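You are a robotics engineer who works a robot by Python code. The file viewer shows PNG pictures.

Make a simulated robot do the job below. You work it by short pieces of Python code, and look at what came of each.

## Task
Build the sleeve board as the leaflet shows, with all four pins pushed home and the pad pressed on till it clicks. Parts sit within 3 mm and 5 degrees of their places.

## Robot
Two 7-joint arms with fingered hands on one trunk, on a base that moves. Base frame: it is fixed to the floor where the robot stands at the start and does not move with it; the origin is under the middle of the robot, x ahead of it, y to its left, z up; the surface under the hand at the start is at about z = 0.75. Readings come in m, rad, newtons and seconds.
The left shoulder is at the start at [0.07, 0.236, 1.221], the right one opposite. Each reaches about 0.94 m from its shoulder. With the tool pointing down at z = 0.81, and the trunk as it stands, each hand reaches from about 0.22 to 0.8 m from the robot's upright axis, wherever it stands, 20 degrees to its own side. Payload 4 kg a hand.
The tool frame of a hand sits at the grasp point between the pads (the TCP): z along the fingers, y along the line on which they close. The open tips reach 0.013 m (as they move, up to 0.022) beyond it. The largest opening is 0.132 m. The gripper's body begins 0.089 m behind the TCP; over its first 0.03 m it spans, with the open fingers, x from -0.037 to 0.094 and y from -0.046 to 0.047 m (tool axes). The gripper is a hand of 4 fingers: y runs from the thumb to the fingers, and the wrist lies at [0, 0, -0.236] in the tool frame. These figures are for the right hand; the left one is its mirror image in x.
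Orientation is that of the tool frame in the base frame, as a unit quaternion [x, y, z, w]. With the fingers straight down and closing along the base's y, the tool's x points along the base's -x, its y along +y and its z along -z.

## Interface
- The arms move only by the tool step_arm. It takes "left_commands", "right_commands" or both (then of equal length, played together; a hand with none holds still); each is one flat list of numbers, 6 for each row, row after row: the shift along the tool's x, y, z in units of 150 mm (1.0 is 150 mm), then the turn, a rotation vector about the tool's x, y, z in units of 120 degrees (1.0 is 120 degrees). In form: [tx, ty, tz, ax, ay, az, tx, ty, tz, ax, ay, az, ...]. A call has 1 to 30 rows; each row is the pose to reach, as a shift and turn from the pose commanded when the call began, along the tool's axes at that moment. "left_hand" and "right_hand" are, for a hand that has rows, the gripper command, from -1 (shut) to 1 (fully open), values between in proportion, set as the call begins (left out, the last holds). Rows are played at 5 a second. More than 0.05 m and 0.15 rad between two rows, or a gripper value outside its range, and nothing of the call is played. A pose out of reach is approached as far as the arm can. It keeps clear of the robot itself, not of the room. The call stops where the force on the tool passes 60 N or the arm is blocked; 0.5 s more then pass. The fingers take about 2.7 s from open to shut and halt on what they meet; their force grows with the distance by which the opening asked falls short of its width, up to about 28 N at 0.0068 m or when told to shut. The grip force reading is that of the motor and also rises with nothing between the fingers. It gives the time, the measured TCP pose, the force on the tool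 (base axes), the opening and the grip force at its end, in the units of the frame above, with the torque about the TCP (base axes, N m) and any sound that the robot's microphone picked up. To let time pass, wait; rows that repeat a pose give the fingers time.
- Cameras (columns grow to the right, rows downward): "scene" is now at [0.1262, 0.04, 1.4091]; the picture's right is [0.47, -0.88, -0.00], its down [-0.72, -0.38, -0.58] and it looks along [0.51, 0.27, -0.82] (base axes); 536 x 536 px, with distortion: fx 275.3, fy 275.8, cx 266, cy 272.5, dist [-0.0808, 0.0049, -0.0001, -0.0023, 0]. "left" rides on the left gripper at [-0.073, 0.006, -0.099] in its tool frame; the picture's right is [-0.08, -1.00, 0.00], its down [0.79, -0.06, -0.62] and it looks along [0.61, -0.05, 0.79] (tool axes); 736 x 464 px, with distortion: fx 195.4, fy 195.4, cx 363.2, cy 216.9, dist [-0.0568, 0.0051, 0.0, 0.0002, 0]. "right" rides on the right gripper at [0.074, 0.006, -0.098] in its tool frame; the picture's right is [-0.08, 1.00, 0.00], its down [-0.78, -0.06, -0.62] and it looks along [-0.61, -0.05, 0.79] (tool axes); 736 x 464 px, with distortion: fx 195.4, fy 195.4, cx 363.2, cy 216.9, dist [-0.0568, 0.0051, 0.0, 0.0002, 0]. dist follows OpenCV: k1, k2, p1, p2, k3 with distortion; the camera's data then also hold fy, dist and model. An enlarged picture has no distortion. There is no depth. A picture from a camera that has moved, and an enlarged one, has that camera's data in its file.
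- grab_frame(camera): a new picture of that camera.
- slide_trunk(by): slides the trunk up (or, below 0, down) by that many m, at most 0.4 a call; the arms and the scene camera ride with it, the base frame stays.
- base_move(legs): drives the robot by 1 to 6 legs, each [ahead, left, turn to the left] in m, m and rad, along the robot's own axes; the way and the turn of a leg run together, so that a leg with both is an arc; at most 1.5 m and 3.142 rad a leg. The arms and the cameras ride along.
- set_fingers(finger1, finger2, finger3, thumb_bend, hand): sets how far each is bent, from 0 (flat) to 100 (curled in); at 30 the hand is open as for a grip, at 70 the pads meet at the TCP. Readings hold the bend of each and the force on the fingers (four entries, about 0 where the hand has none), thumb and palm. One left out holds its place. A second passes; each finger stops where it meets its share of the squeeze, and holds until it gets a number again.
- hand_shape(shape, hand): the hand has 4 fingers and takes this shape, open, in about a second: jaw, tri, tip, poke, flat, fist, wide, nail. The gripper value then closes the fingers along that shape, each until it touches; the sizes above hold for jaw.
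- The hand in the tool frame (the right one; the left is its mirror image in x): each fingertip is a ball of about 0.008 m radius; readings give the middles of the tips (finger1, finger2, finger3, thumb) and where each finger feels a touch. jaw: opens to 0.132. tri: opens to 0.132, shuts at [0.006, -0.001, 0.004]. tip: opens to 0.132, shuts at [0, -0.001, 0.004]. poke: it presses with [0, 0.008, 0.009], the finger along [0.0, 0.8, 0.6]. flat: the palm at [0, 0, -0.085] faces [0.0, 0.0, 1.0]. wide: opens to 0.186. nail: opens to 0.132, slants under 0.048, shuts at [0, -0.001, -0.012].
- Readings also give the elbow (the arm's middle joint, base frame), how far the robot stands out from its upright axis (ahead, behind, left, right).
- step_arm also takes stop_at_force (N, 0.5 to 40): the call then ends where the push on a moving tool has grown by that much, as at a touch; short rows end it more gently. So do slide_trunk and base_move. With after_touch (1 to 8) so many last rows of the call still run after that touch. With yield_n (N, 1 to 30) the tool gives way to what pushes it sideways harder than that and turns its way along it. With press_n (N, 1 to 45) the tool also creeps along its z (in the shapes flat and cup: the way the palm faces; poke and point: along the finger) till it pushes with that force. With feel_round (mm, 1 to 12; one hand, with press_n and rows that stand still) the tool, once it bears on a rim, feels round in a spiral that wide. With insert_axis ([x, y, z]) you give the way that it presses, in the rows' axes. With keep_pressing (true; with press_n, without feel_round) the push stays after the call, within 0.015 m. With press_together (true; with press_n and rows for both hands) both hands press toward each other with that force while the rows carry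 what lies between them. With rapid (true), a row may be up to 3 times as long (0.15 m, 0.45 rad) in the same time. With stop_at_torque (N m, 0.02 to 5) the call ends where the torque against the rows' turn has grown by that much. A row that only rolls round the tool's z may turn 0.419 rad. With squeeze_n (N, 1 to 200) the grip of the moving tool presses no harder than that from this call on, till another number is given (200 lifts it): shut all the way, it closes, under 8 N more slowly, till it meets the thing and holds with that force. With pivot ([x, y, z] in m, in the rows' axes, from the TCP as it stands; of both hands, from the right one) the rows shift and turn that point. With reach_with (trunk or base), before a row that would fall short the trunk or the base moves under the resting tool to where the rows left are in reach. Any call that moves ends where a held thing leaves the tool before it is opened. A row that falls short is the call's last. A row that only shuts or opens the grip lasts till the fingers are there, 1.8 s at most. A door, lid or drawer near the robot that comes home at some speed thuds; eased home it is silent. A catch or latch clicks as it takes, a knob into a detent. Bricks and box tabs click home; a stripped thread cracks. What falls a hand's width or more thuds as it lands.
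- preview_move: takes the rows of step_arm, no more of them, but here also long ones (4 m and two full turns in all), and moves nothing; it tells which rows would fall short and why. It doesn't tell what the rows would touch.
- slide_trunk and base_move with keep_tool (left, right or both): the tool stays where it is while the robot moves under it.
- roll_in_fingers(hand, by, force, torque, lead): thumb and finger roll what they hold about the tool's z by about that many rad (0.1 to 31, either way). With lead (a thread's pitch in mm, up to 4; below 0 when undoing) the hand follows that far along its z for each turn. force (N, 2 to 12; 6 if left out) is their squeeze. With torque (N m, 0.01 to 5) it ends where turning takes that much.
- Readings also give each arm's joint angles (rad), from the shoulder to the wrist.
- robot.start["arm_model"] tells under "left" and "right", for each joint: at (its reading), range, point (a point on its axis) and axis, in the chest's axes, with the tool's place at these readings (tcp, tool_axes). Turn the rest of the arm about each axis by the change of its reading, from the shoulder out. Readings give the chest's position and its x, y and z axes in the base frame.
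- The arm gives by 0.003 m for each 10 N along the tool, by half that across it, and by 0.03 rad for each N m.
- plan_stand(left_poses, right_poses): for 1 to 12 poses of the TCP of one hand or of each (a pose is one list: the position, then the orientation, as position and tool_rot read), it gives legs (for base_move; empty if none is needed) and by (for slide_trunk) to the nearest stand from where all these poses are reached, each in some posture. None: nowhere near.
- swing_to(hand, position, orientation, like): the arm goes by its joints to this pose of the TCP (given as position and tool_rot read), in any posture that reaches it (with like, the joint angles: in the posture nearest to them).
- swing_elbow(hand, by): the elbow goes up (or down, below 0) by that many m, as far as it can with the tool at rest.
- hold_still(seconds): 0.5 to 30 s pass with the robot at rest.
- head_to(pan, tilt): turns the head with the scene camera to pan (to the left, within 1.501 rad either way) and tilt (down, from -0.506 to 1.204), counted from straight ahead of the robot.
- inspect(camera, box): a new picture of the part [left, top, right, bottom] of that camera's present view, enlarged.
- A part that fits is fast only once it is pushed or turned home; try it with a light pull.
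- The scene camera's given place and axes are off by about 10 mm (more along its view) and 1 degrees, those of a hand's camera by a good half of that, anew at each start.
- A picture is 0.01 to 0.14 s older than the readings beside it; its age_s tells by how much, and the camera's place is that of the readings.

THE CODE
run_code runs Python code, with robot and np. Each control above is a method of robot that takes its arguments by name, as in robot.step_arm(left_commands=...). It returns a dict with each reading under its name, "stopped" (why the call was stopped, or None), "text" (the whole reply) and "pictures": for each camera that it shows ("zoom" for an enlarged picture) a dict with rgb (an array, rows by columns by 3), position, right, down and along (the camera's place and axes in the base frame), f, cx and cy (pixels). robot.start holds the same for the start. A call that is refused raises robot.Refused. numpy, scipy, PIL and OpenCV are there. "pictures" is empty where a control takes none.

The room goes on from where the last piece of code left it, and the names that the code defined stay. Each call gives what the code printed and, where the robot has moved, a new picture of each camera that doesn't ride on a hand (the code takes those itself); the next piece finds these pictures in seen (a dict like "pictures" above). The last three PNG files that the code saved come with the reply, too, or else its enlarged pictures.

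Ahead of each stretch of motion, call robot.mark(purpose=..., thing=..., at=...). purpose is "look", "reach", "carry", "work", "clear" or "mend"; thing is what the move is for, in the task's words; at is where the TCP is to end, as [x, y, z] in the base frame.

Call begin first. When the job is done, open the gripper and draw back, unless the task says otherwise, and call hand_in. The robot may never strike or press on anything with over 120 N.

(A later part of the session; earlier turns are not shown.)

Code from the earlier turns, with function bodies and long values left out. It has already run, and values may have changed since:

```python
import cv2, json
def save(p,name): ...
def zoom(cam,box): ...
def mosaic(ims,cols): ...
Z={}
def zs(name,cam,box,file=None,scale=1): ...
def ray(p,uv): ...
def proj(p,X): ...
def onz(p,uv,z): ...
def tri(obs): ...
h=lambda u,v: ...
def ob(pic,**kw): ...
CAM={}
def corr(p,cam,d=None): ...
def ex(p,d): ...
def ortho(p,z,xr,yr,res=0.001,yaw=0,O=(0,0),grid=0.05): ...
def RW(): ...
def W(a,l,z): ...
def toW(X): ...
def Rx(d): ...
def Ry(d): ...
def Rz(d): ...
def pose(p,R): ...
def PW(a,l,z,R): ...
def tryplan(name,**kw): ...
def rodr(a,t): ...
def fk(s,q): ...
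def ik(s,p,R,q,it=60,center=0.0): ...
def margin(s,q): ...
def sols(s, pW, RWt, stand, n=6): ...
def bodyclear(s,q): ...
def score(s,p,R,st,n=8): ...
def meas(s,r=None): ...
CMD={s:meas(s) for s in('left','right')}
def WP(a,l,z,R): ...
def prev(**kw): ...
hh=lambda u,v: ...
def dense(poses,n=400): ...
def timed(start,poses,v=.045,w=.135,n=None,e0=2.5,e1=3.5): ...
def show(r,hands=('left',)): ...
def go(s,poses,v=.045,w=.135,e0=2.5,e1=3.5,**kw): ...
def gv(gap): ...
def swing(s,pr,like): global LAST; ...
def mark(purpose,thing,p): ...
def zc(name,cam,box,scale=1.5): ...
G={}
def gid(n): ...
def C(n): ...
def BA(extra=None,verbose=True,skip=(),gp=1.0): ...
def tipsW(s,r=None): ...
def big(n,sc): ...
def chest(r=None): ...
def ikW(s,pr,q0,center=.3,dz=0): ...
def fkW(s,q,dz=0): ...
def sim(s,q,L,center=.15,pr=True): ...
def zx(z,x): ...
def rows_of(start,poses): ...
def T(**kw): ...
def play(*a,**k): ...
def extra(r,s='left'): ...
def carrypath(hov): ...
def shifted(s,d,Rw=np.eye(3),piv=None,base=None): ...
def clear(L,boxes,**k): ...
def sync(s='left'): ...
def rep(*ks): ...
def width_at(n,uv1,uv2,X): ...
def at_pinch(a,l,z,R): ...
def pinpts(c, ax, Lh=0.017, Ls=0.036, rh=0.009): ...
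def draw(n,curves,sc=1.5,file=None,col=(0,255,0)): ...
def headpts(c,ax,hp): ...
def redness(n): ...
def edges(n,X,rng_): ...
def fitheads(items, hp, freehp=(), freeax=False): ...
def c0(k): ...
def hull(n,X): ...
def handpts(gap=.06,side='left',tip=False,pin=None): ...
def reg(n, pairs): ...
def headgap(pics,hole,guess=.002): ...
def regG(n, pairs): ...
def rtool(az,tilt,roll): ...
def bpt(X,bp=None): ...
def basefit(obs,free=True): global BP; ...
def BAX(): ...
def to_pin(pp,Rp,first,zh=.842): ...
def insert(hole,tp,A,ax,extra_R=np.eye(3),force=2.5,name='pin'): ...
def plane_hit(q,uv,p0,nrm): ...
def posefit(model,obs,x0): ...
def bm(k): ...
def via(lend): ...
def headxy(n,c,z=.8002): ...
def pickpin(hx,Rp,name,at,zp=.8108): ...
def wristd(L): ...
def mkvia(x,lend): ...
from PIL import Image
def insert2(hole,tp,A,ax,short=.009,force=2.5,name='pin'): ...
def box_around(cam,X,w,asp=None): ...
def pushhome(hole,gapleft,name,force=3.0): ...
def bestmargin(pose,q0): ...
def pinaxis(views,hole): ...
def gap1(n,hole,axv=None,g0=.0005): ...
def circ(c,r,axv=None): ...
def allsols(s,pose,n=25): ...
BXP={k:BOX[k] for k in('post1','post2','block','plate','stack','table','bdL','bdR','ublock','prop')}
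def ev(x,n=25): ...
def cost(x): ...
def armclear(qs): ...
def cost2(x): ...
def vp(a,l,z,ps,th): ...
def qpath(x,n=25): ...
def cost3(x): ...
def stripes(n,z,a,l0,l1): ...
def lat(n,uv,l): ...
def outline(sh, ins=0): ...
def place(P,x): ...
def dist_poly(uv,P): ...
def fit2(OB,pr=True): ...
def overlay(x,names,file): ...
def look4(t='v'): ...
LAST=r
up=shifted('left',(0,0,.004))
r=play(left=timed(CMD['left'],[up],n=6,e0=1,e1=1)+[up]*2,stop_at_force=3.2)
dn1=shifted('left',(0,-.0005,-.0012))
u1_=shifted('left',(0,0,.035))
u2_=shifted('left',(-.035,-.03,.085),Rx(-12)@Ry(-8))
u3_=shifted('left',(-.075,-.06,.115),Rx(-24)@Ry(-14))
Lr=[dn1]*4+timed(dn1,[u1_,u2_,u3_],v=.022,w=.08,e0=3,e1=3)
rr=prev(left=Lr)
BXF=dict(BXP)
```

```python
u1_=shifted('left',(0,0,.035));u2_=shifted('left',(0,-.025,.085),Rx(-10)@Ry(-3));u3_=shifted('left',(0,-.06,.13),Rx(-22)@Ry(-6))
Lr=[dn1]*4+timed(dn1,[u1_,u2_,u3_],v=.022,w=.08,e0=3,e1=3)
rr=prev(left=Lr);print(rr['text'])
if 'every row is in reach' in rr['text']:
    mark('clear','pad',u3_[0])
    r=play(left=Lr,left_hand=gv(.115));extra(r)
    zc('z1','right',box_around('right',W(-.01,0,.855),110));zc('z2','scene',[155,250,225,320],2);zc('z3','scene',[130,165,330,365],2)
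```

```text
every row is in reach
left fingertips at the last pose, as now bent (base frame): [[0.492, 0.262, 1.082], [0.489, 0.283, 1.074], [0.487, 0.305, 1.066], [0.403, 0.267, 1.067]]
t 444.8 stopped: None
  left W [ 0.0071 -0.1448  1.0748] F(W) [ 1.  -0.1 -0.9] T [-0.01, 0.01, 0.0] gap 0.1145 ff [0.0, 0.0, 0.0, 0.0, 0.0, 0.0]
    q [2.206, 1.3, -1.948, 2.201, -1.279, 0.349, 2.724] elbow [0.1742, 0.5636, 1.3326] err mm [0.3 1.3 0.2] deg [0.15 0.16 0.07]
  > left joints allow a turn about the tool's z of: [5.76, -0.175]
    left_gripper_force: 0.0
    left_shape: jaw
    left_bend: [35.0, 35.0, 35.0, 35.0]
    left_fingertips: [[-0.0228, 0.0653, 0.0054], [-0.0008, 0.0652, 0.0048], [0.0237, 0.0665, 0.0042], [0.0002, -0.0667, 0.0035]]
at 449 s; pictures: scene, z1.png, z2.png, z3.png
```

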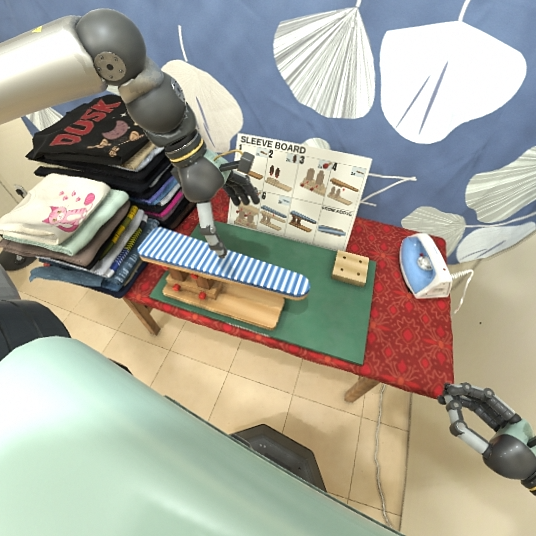

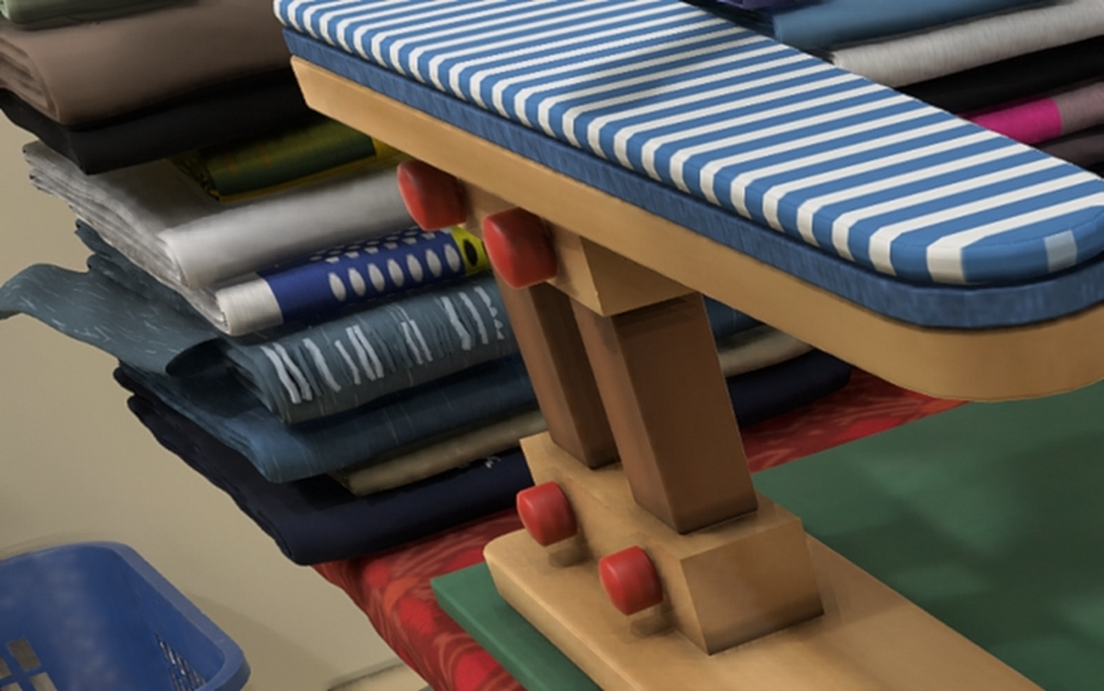

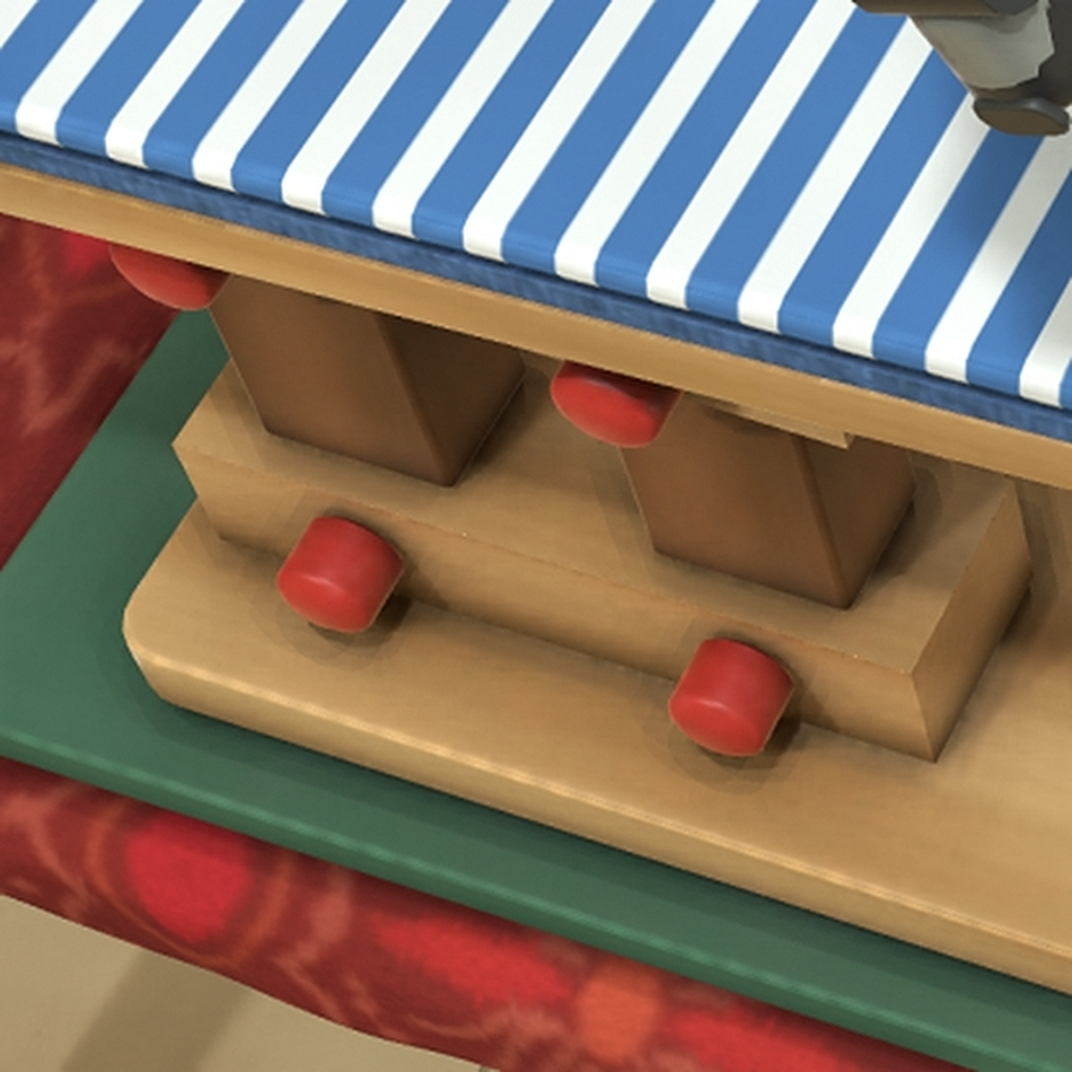

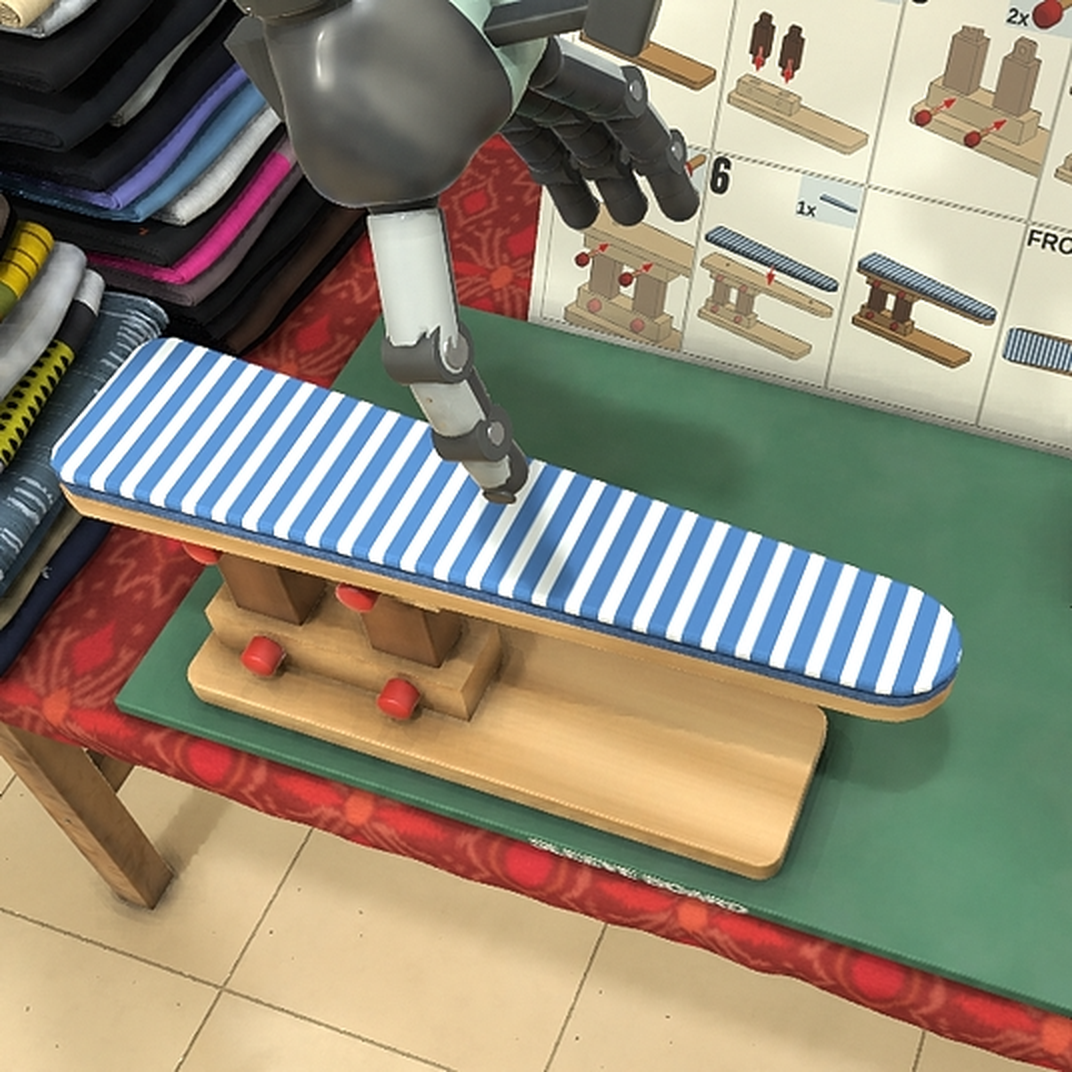

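```python
basefit({'z1':{'bNR':hh(680,560),'bNL':hh(520,440),'bFR':hh(803,518),'bbNR':hh(710,654)},'z2':{'bNL':h(173,444),'bNR':h(911,672),'bbNR':h(935,762),'bbNL':h(220,537)}},free=False)
AX=BAX();cv=[]
for k in('h1','h2'):
    print(k);cv.append(gap1('z1',bpt(k)));gap1('z2',bpt(k));headgap(['z1','z2'],bpt(k),.0005)
print('ubNR now',T(z1=hh(604,317),z2=h(848,448)),'model',toW(bm('ubNR')))
draw('z1',cv,sc=3,file='t.png');a=Image.open('t.png').crop((950,900,1500,1330)).resize((880,688))
Gs=G[gid('z1')].copy()
regG('z1',[(bm('ubNR'),hh(604,317))])
cv=[gap1('z1',bm('uh1')),gap1('z1',bm('uh2'))]
draw('z1',cv,sc=3,file='t.png');b_=Image.open('t.png').crop((730,260,1280,690)).resize((880,688))
Image.fromarray(np.hstack([np.array(b_),np.array(a)])).save('t.png');G[gid('z1')]=Gs
look4('f')
Image.open('t.png').save('t0.png')
```

```text
z1 [-0.1  0.  -0. ] [ 0.02 -0.04 -0.05] {'bNR': 0.4, 'bNL': 0.2, 'bFR': 1.1, 'bbNR': 0.8}
   z2 [-0.  -0.1  0. ] [ 0.03 -0.01 -0.03] {'bNL': 0.1, 'bNR': 0.2, 'bbNR': 0.3, 'bbNL': 0.3}
base shift mm [4.3 0.4] yaw -0.17
h1
z1 gap mm [ 1.32 -0.02 -0.03] 37 0.42
z2 gap mm [ 1.42 -0.64 -0.04] 31 0.33
head underside rel. hole mm [-1.5 -1.1  0.3] [[('z1', 38), ('z2', 39)]] 0.46
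h2
z1 gap mm [ 0.88 -0.02 -0.5 ] 28 0.22
z2 gap mm [ 1.29 -0.65 -0.03] 30 0.41
head underside rel. hole mm [-0.9 -0.4 -1. ] [[('z1', 46), ('z2', 45)]] 0.44
ubNR now (array([-0.0183, -0.0745,  0.8856]), array([0., 0.])) model [-0.0187 -0.0749  0.8849]
  regG z1 [-0.2  0.1  0. ] [-0.06 -0.06 -0.06] res px 0.0
z1 gap mm [1.61 0.02 0.36] 13 0.2
z1 gap mm [ 0.75 -0.01 -0.06] 25 0.41
at 456 s; pictures: t2.png, t3.png, t0.png
```

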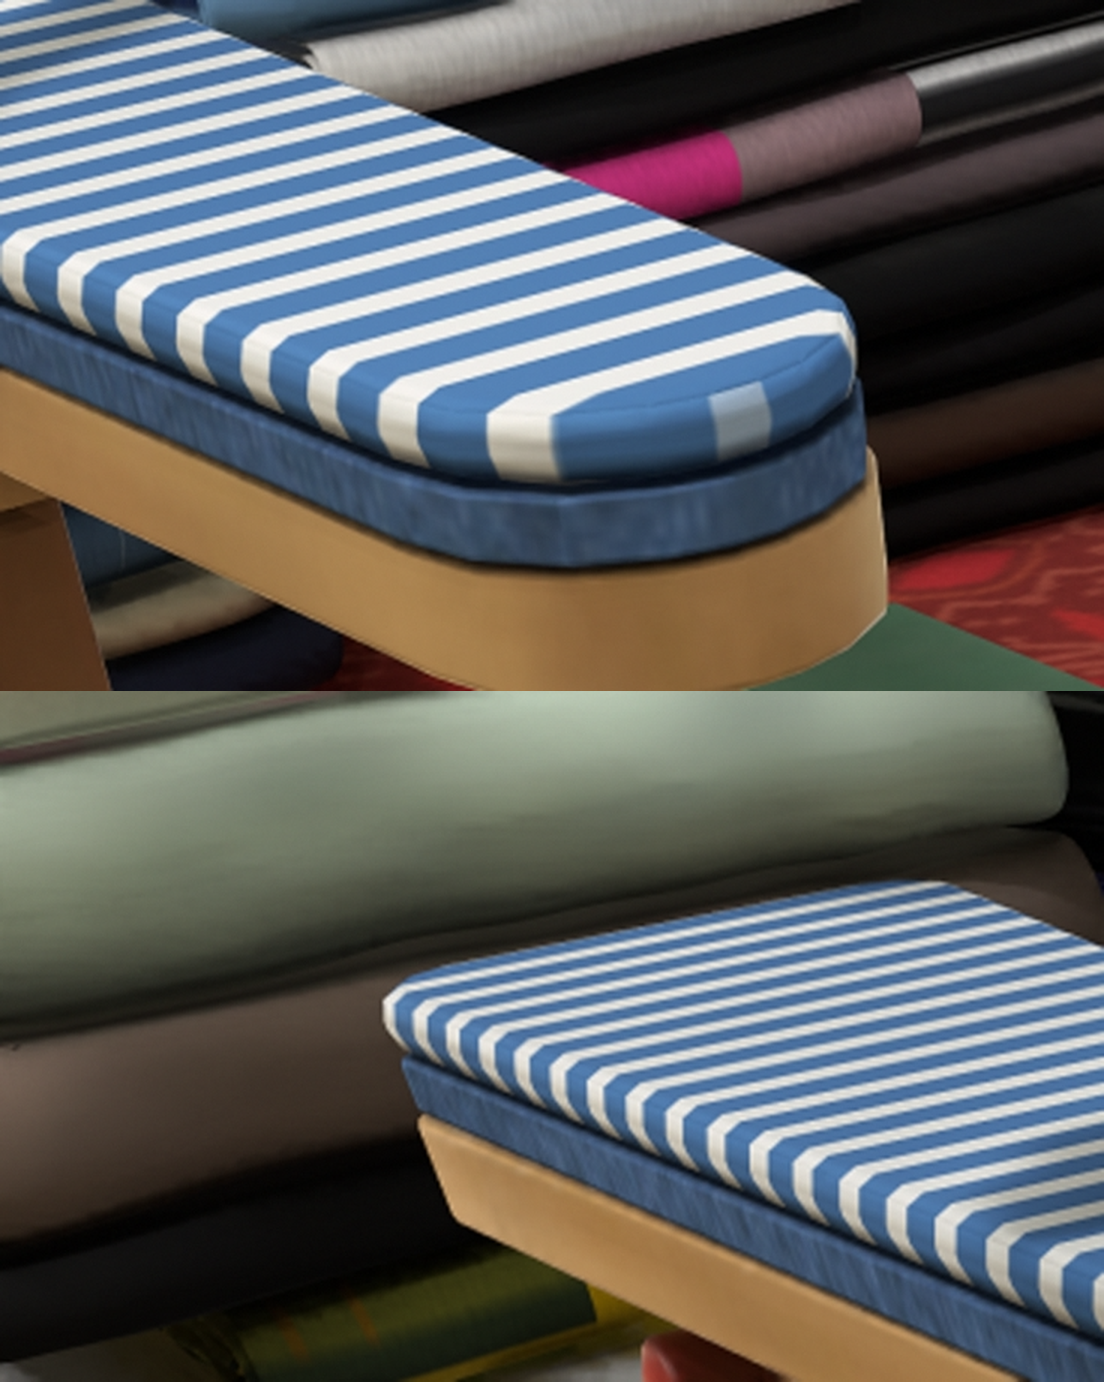

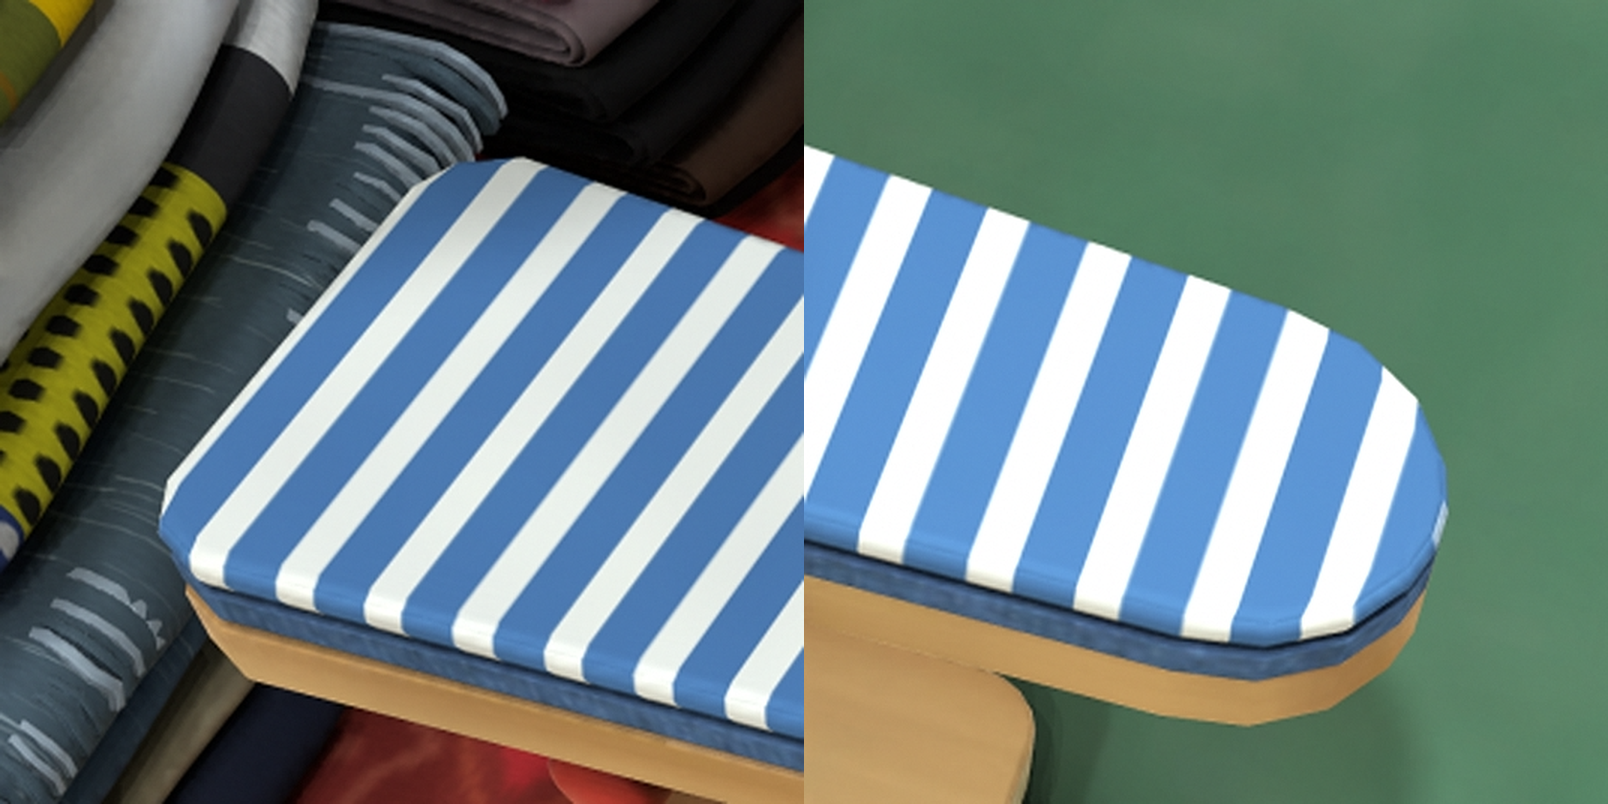

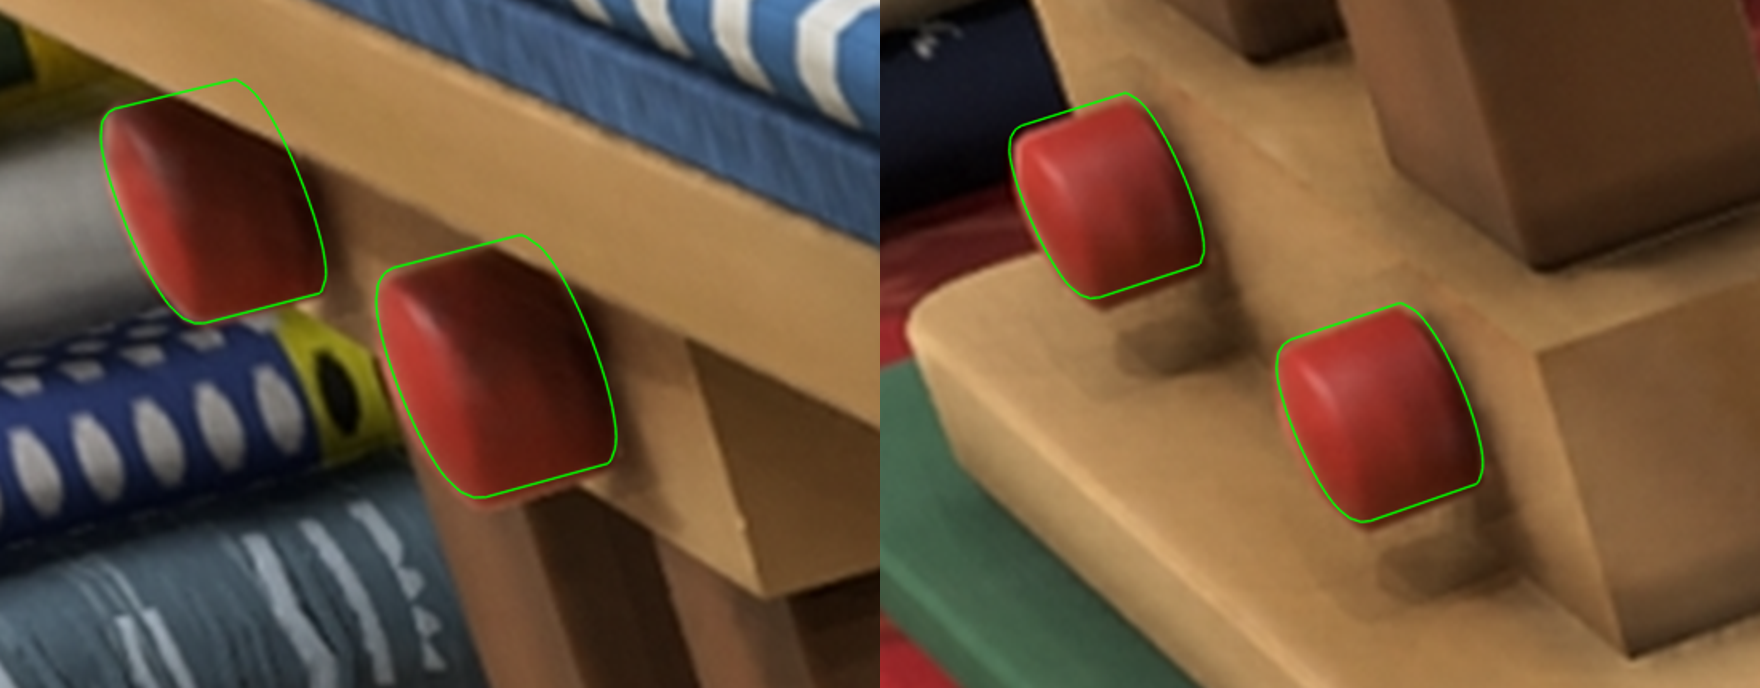

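```python
for n in Z:
    if n in CAM and n!='_t':
        try:
            q=C(n);uv=proj(q,np.array([bpt('h1')-AX*.008,bpt('h2')-AX*.008]));H_,W_=Z[n]['rgb'].shape[:2]
            ins=[(0<u<W_ and 0<v<H_) for u,v in uv]
            if any(ins):
                red=[float(redness(n)[int(v),int(u)]) if i else 0 for (u,v),i in zip(uv,ins)]
                if max(red)>.8: print(n,CAM[n],'f',round(Z[n]['f']),'G' if gid(n) in G else '-',np.round(red,1),toW(q['position']).round(2))
        except Exception as e: pass
```

```text
s2 right f 956 - [0.9 0. ] [-0.2  -0.66  1.04]
s3 scene f 718 - [0.9 1. ] [-0.34 -0.33  1.45]
r3 scene f 718 - [1. 1.] [-0.34 -0.33  1.45]
t6 scene f 1441 - [1. 1.] [-0.34 -0.33  1.4 ]
t7 scene f 1210 - [0.3 1. ] [-0.35 -0.32  1.4 ]
u5 scene f 762 - [1.  0.9] [-0.34 -0.33  1.45]
z1 right f 1164 G [1. 1.] [-0.2  -0.66  1.04]
z2 scene f 2067 G [1.  0.9] [-0.34 -0.33  1.45]
z3 scene f 718 G [0.9 1. ] [-0.34 -0.33  1.45]
a1 left f 503 G [0.3 1.1] [-0.15 -0.06  0.9 ]
a2 right f 1359 G [0.3 0.9] [-0.2  -0.67  1.  ]
a3 scene f 2070 G [0.3 0.9] [-0.34 -0.33  1.4 ]
c1 left f 543 - [0.3 1. ] [-0.15  0.02  0.89]
c2 right f 1338 - [0.3 0.8] [-0.2  -0.67  1.  ]
c3 scene f 1914 - [0.3 0.9] [-0.34 -0.32  1.4 ]
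d2 right f 1338 G [0.1 0.9] [-0.2  -0.67  1.  ]
d3 scene f 1914 G [0.9 0.9] [-0.34 -0.33  1.4 ]
e1 left f 450 G [1.  0.9] [-0.16  0.02  0.92]
e2 right f 1031 G [0.9 0.9] [-0.2  -0.67  1.  ]
e3 scene f 832 G [1.  0.9] [-0.34 -0.33  1.4 ]
g1 right f 984 G [1. 1.] [-0.19 -0.67  1.  ]
g2 scene f 1441 G [0.9 1. ] [-0.34 -0.33  1.4 ]
g3 scene f 724 G [1. 1.] [-0.34 -0.33  1.4 ]
h1 right f 984 G [0.9 1. ] [-0.19 -0.67  1.  ]
h2 scene f 1441 G [1. 1.] [-0.34 -0.33  1.4 ]
j1 left f 544 - [1.1 1.1] [-0.16 -0.01  0.97]
j3 scene f 1799 - [0.  0.9] [-0.34 -0.33  1.4 ]
k1 left f 603 - [0. 1.] [-0.13 -0.01  0.97]
k2 right f 973 - [0.9 0.9] [-0.2  -0.67  1.  ]
m1 left f 603 G [0.9 0.1] [-0.16  0.05  0.97]
m3 scene f 1594 - [0.9 0.9] [-0.34 -0.32  1.45]
o1 left f 542 G [0.9 1. ] [-0.16  0.05  0.97]
p1 scene f 968 - [0.  0.9] [-0.34 -0.32  1.45]
p4 scene f 800 - [0.9 1. ] [-0.34 -0.32  1.45]
q3 scene f 968 - [0. 1.] [-0.34 -0.33  1.44]
v5 scene f 718 - [1. 1.] [-0.34 -0.33  1.45]
w5 scene f 718 - [1. 1.] [-0.34 -0.33  1.45]
x5 scene f 718 - [0.9 1. ] [-0.34 -0.33  1.45]
y5 scene f 718 - [0.9 1. ] [-0.34 -0.33  1.45]
f5 scene f 718 G [0.9 1. ] [-0.34 -0.33  1.45]
at 456 s; pictures: none, as the robot has not moved
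```

```python
for n in('e2','e3','g1','g2','h1','h2','z1','z2'):
    for k in('h1','h2'):
        try: print(k,end=' ');gap1(n,bpt(k))
        except Exception as e: print('fail')
def faceview(n,c,w=.075,hgt=.028,res=.00012):
    ls=np.arange(w,-w-.01,-res);zs_=np.arange(hgt,-hgt,-res);LL,ZZ=np.meshgrid(ls,zs_)
    X=c+np.outer(LL.ravel(),np.cross([0,0,1],AX))+np.outer(ZZ.ravel(),[0,0,1])
    uv=proj(C(n),X).reshape(LL.shape+(2,)).astype(np.float32)
    im=cv2.remap(np.ascontiguousarray(Z[n]['rgb']),uv[...,0],uv[...,1],cv2.INTER_CUBIC)
    ov=im.copy();ov[::83]=(0,255,255);ov[:,::83]=(0,255,255);return cv2.addWeighted(im,.6,ov,.4,0)
c=(bpt('h1')+bpt('h2'))/2
Image.fromarray(np.vstack([faceview(n,c,.08) for n in('e3','h2','z2')])).save('t.png')
```

```text
h1 e2 gap mm [ 1.51 -0.01 -0.08] 26 0.43
h2 e2 gap mm [ 0.48 -0.03 -0.12] 26 0.32
h1 e3 gap mm [0.91 0.04 0.01] 48 0.56
h2 e3 gap mm [ 1.06 -0.69 -0.04] 45 0.43
h1 g1 gap mm [ 1.67 -0.02 -0.17] 35 0.59
h2 g1 gap mm [ 0.86 -0.03 -0.24] 28 0.28
h1 g2 gap mm [0.98 0.05 0.01] 40 0.38
h2 g2 gap mm [ 1.12 -0.41 -0.05] 30 0.35
h1 h1 gap mm [ 0.83 -0.02 -0.61] 23 0.32
h2 h1 gap mm [ 0.72 -0.02 -0.47] 25 0.2
h1 h2 gap mm [ 1.09 -0.58 -0.05] 21 0.49
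h2 h2 gap mm [ 1.02 -0.45 -0.04] 28 0.39
h1 z1 gap mm [ 1.32 -0.02 -0.03] 37 0.42
h2 z1 gap mm [ 0.88 -0.02 -0.5 ] 28 0.22
h1 z2 gap mm [ 1.42 -0.64 -0.04] 31 0.33
h2 z2 gap mm [ 1.29 -0.65 -0.03] 30 0.41
at 456 s; pictures: t.png
```

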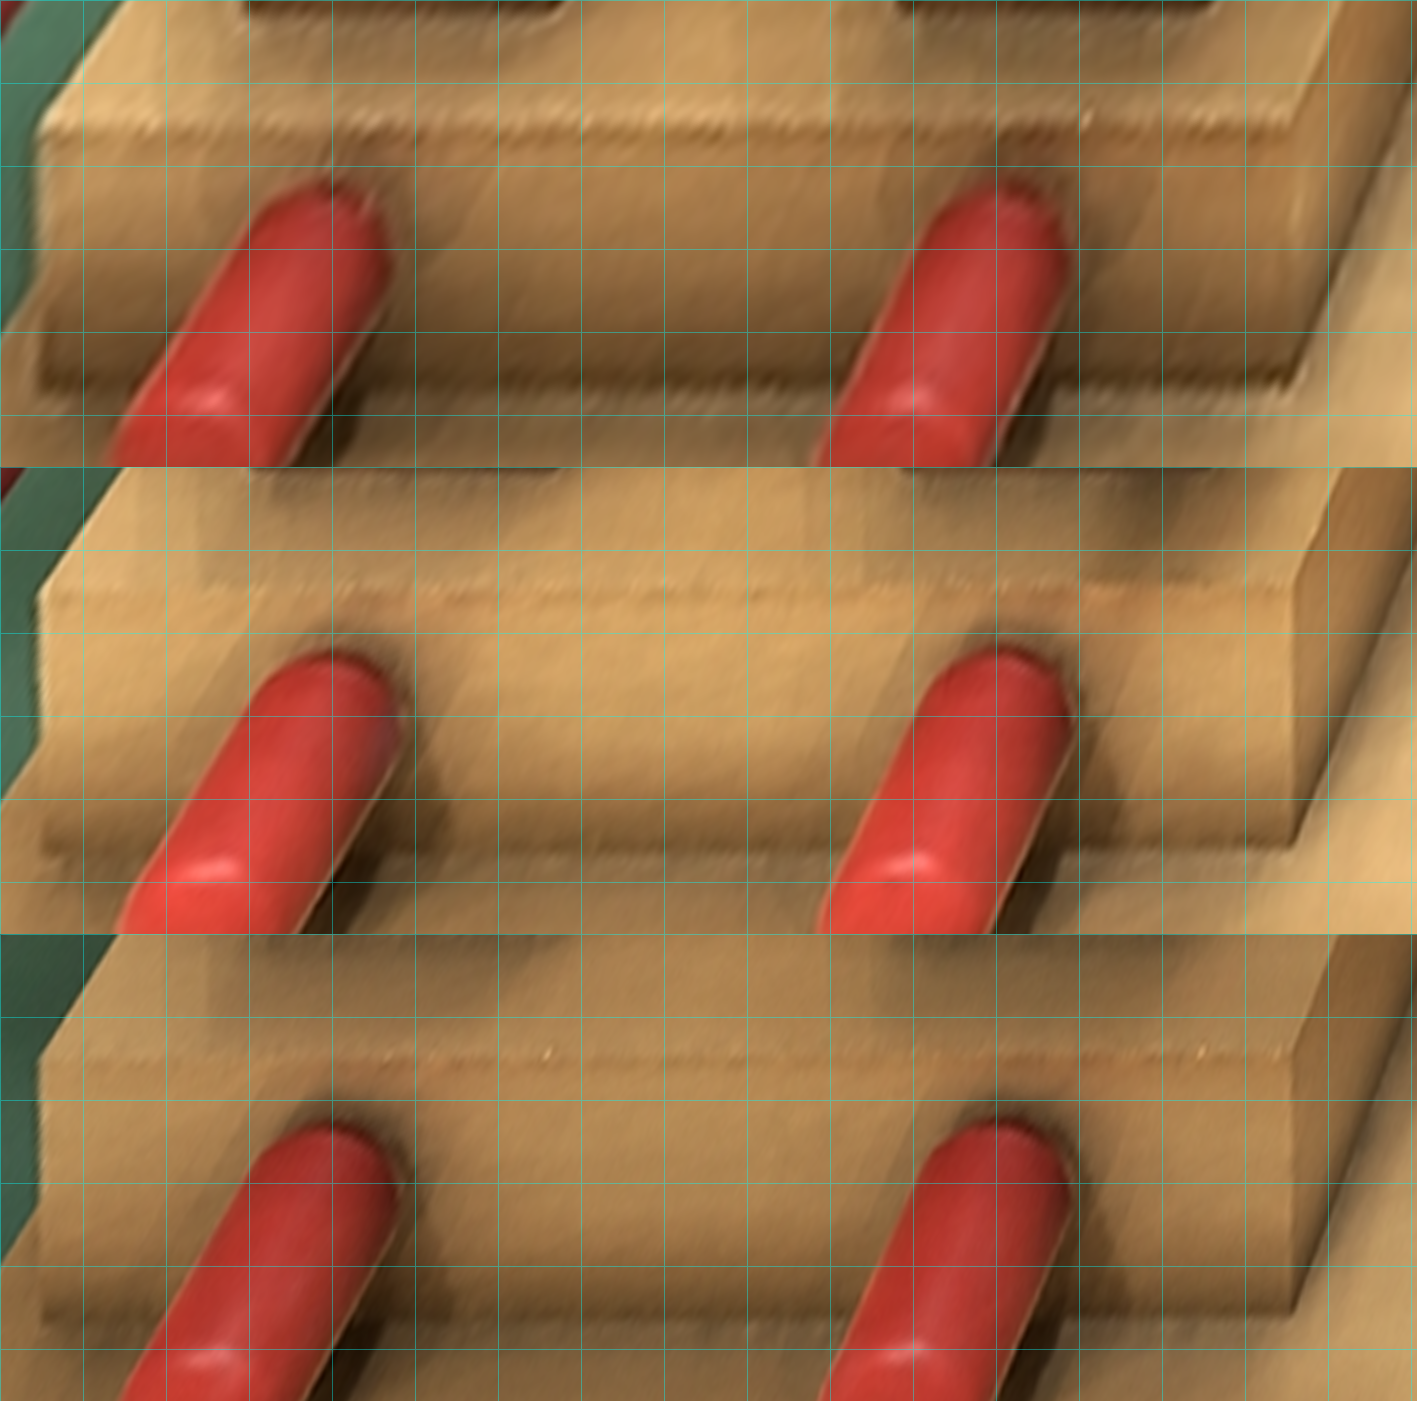

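```python
zc('z4','right',box_around('right',bm('uh1'),100))
o_,d_=ray(C('o2'),hh(428,288));ow=toW(o_);dw=d_@RW();Xc=W(*(ow+dw*(.091-ow[1])/dw[1]));print(toW(Xc))
o_,d_=ray(C('o2'),hh(732.5,503));ow=toW(o_);dw=d_@RW();Xn=W(*(ow+dw*(-.075-ow[1])/dw[1]));print(toW(Xn))
print('before pad');gap1('o2',bm('uh1'));gap1('o2',bm('uh2'))
regG('z1',[(Xn,hh(604,317)),(Xc,hh(308,108))])
print('now');gap1('z1',bm('uh1'));gap1('z1',bm('uh2'))
Image.fromarray(np.vstack([big('o2',2)[200:750,400:1300],big('z4',2)[200:750,400:1300]])).save('t.png')
```

```text
[-0.0422  0.091   0.9177]
[-0.019  -0.075   0.8852]
before pad
o2 gap mm [ 0.31 -0.02 -0.12] 21 0.41
o2 gap mm [ 0.29 -0.02 -0.18] 25 0.45
  regG z1 [-2.4 -1.8 -0. ] [-0.18  0.19 -0.08] res px 1.7
now
z1 gap mm [ 0.81 -0.02 -0.13] 17 0.15
z1 gap mm [ 0.35 -0.02 -0.28] 21 0.28
at 459 s; pictures: z4.png, t.png
```

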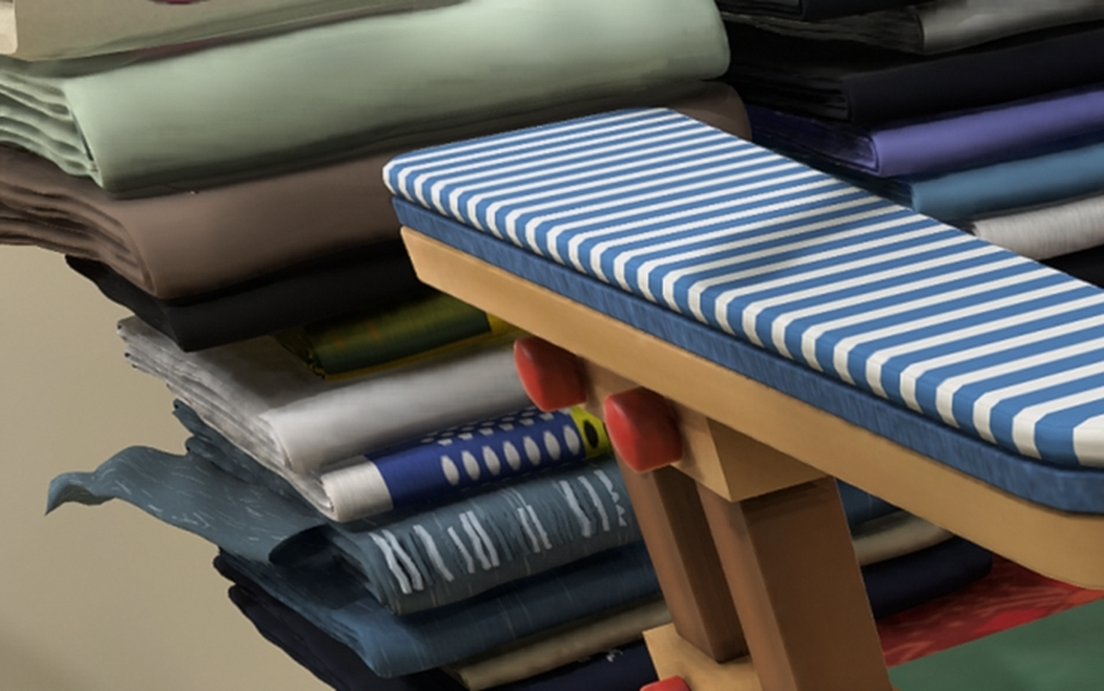

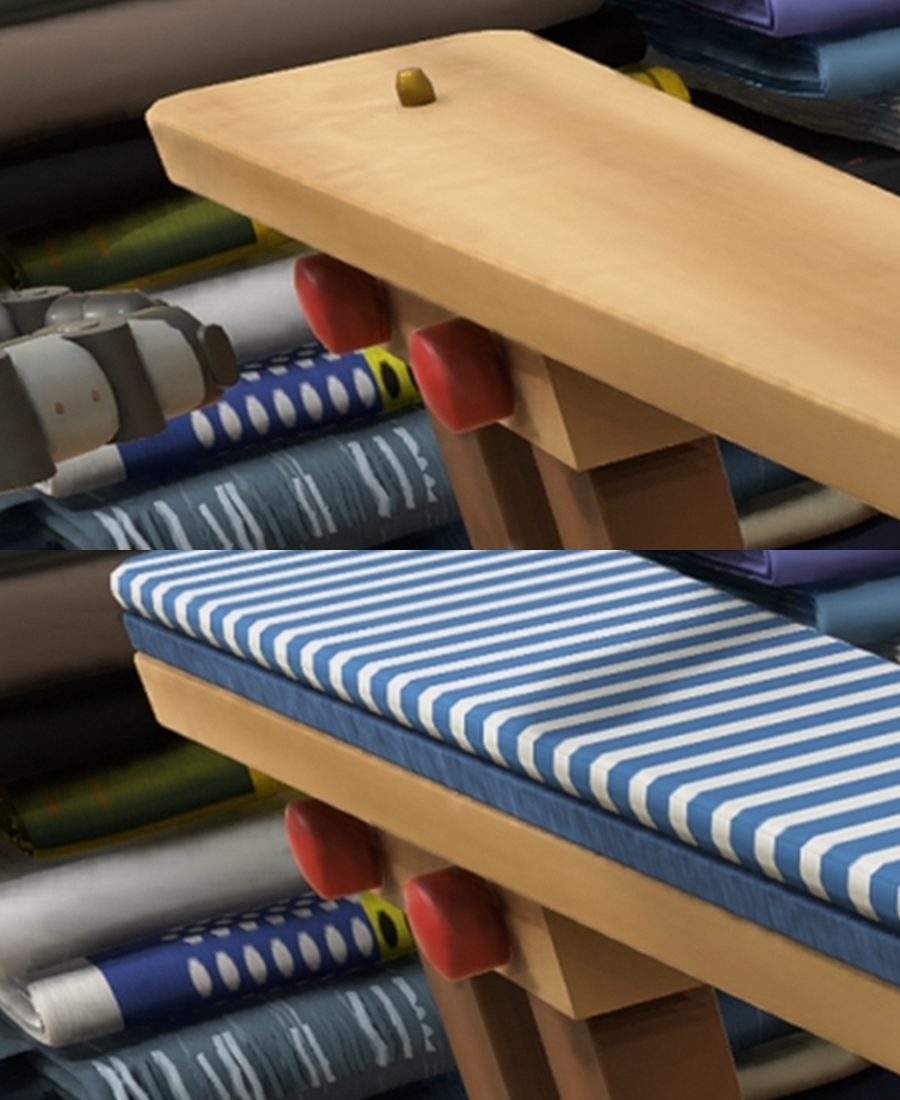

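```python
sync('right');mark('clear','sleeve board',CMD['right'][0])
r=play(right=[CMD['right']],right_hand=1);show(r,('left','right'))
zc('zz','scene',[0,60,536,400],2)
```

```text
t 461.2 stopped: None
  right W [-0.1517 -0.5999  0.9653] F(W) [ 0.9  0.7 -0.5] T [-0.01, -0.01, 0.04] gap 0.1319 ff [0.0, 0.0, 0.1, 0.0, 0.0, 0.1]
    q [-0.682, 0.745, 0.417, 2.222, -0.887, 0.457, 2.112] elbow [-0.0641, -0.4806, 1.058] err mm [-1.  -1.6  0.7] deg [-0.1   0.05  0.11]
  > right joints allow a turn about the tool's z of: [0.873, -5.236]
t 461.2 stopped: None
  left W [ 0.0071 -0.1447  1.0746] F(W) [-0.4  0.1 -0.1] T [0.01, -0.02, 0.01] gap 0.1145 ff [0.1, 0.0, 0.0, 0.0, 0.0, 0.1]
    q [2.204, 1.3, -1.948, 2.201, -1.279, 0.349, 2.724] elbow [0.1742, 0.5636, 1.3326] err mm [0.4 1.4 0. ] deg [0.15 0.16 0.07]
  right W [-0.1517 -0.5999  0.9653] F(W) [ 0.9  0.7 -0.5] T [-0.01, -0.01, 0.04] gap 0.1319 ff [0.0, 0.0, 0.1, 0.0, 0.0, 0.1]
    q [-0.682, 0.745, 0.417, 2.222, -0.887, 0.457, 2.112] elbow [-0.0641, -0.4806, 1.058] err mm [-1.  -1.6  0.7] deg [-0.1   0.05  0.11]
  > right joints allow a turn about the tool's z of: [0.873, -5.236]
at 461 s; pictures: scene, zz.png
```

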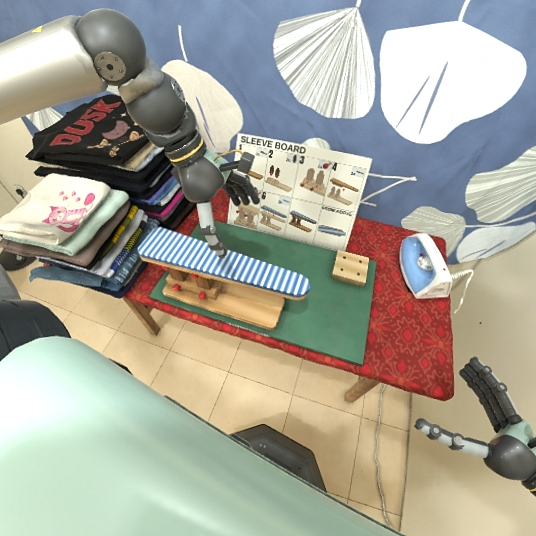

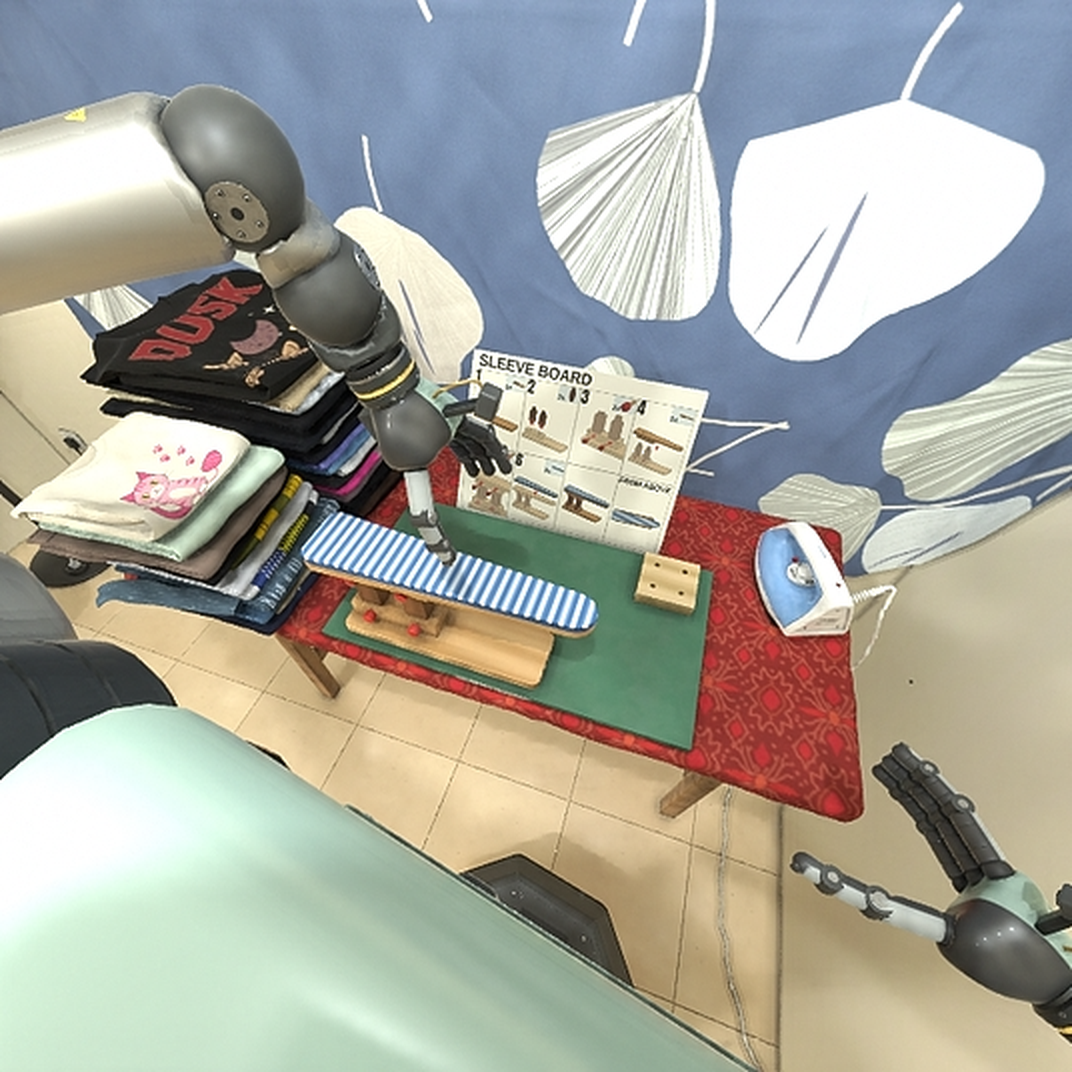

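Request:
hand_in()

```text
Handed in.
```

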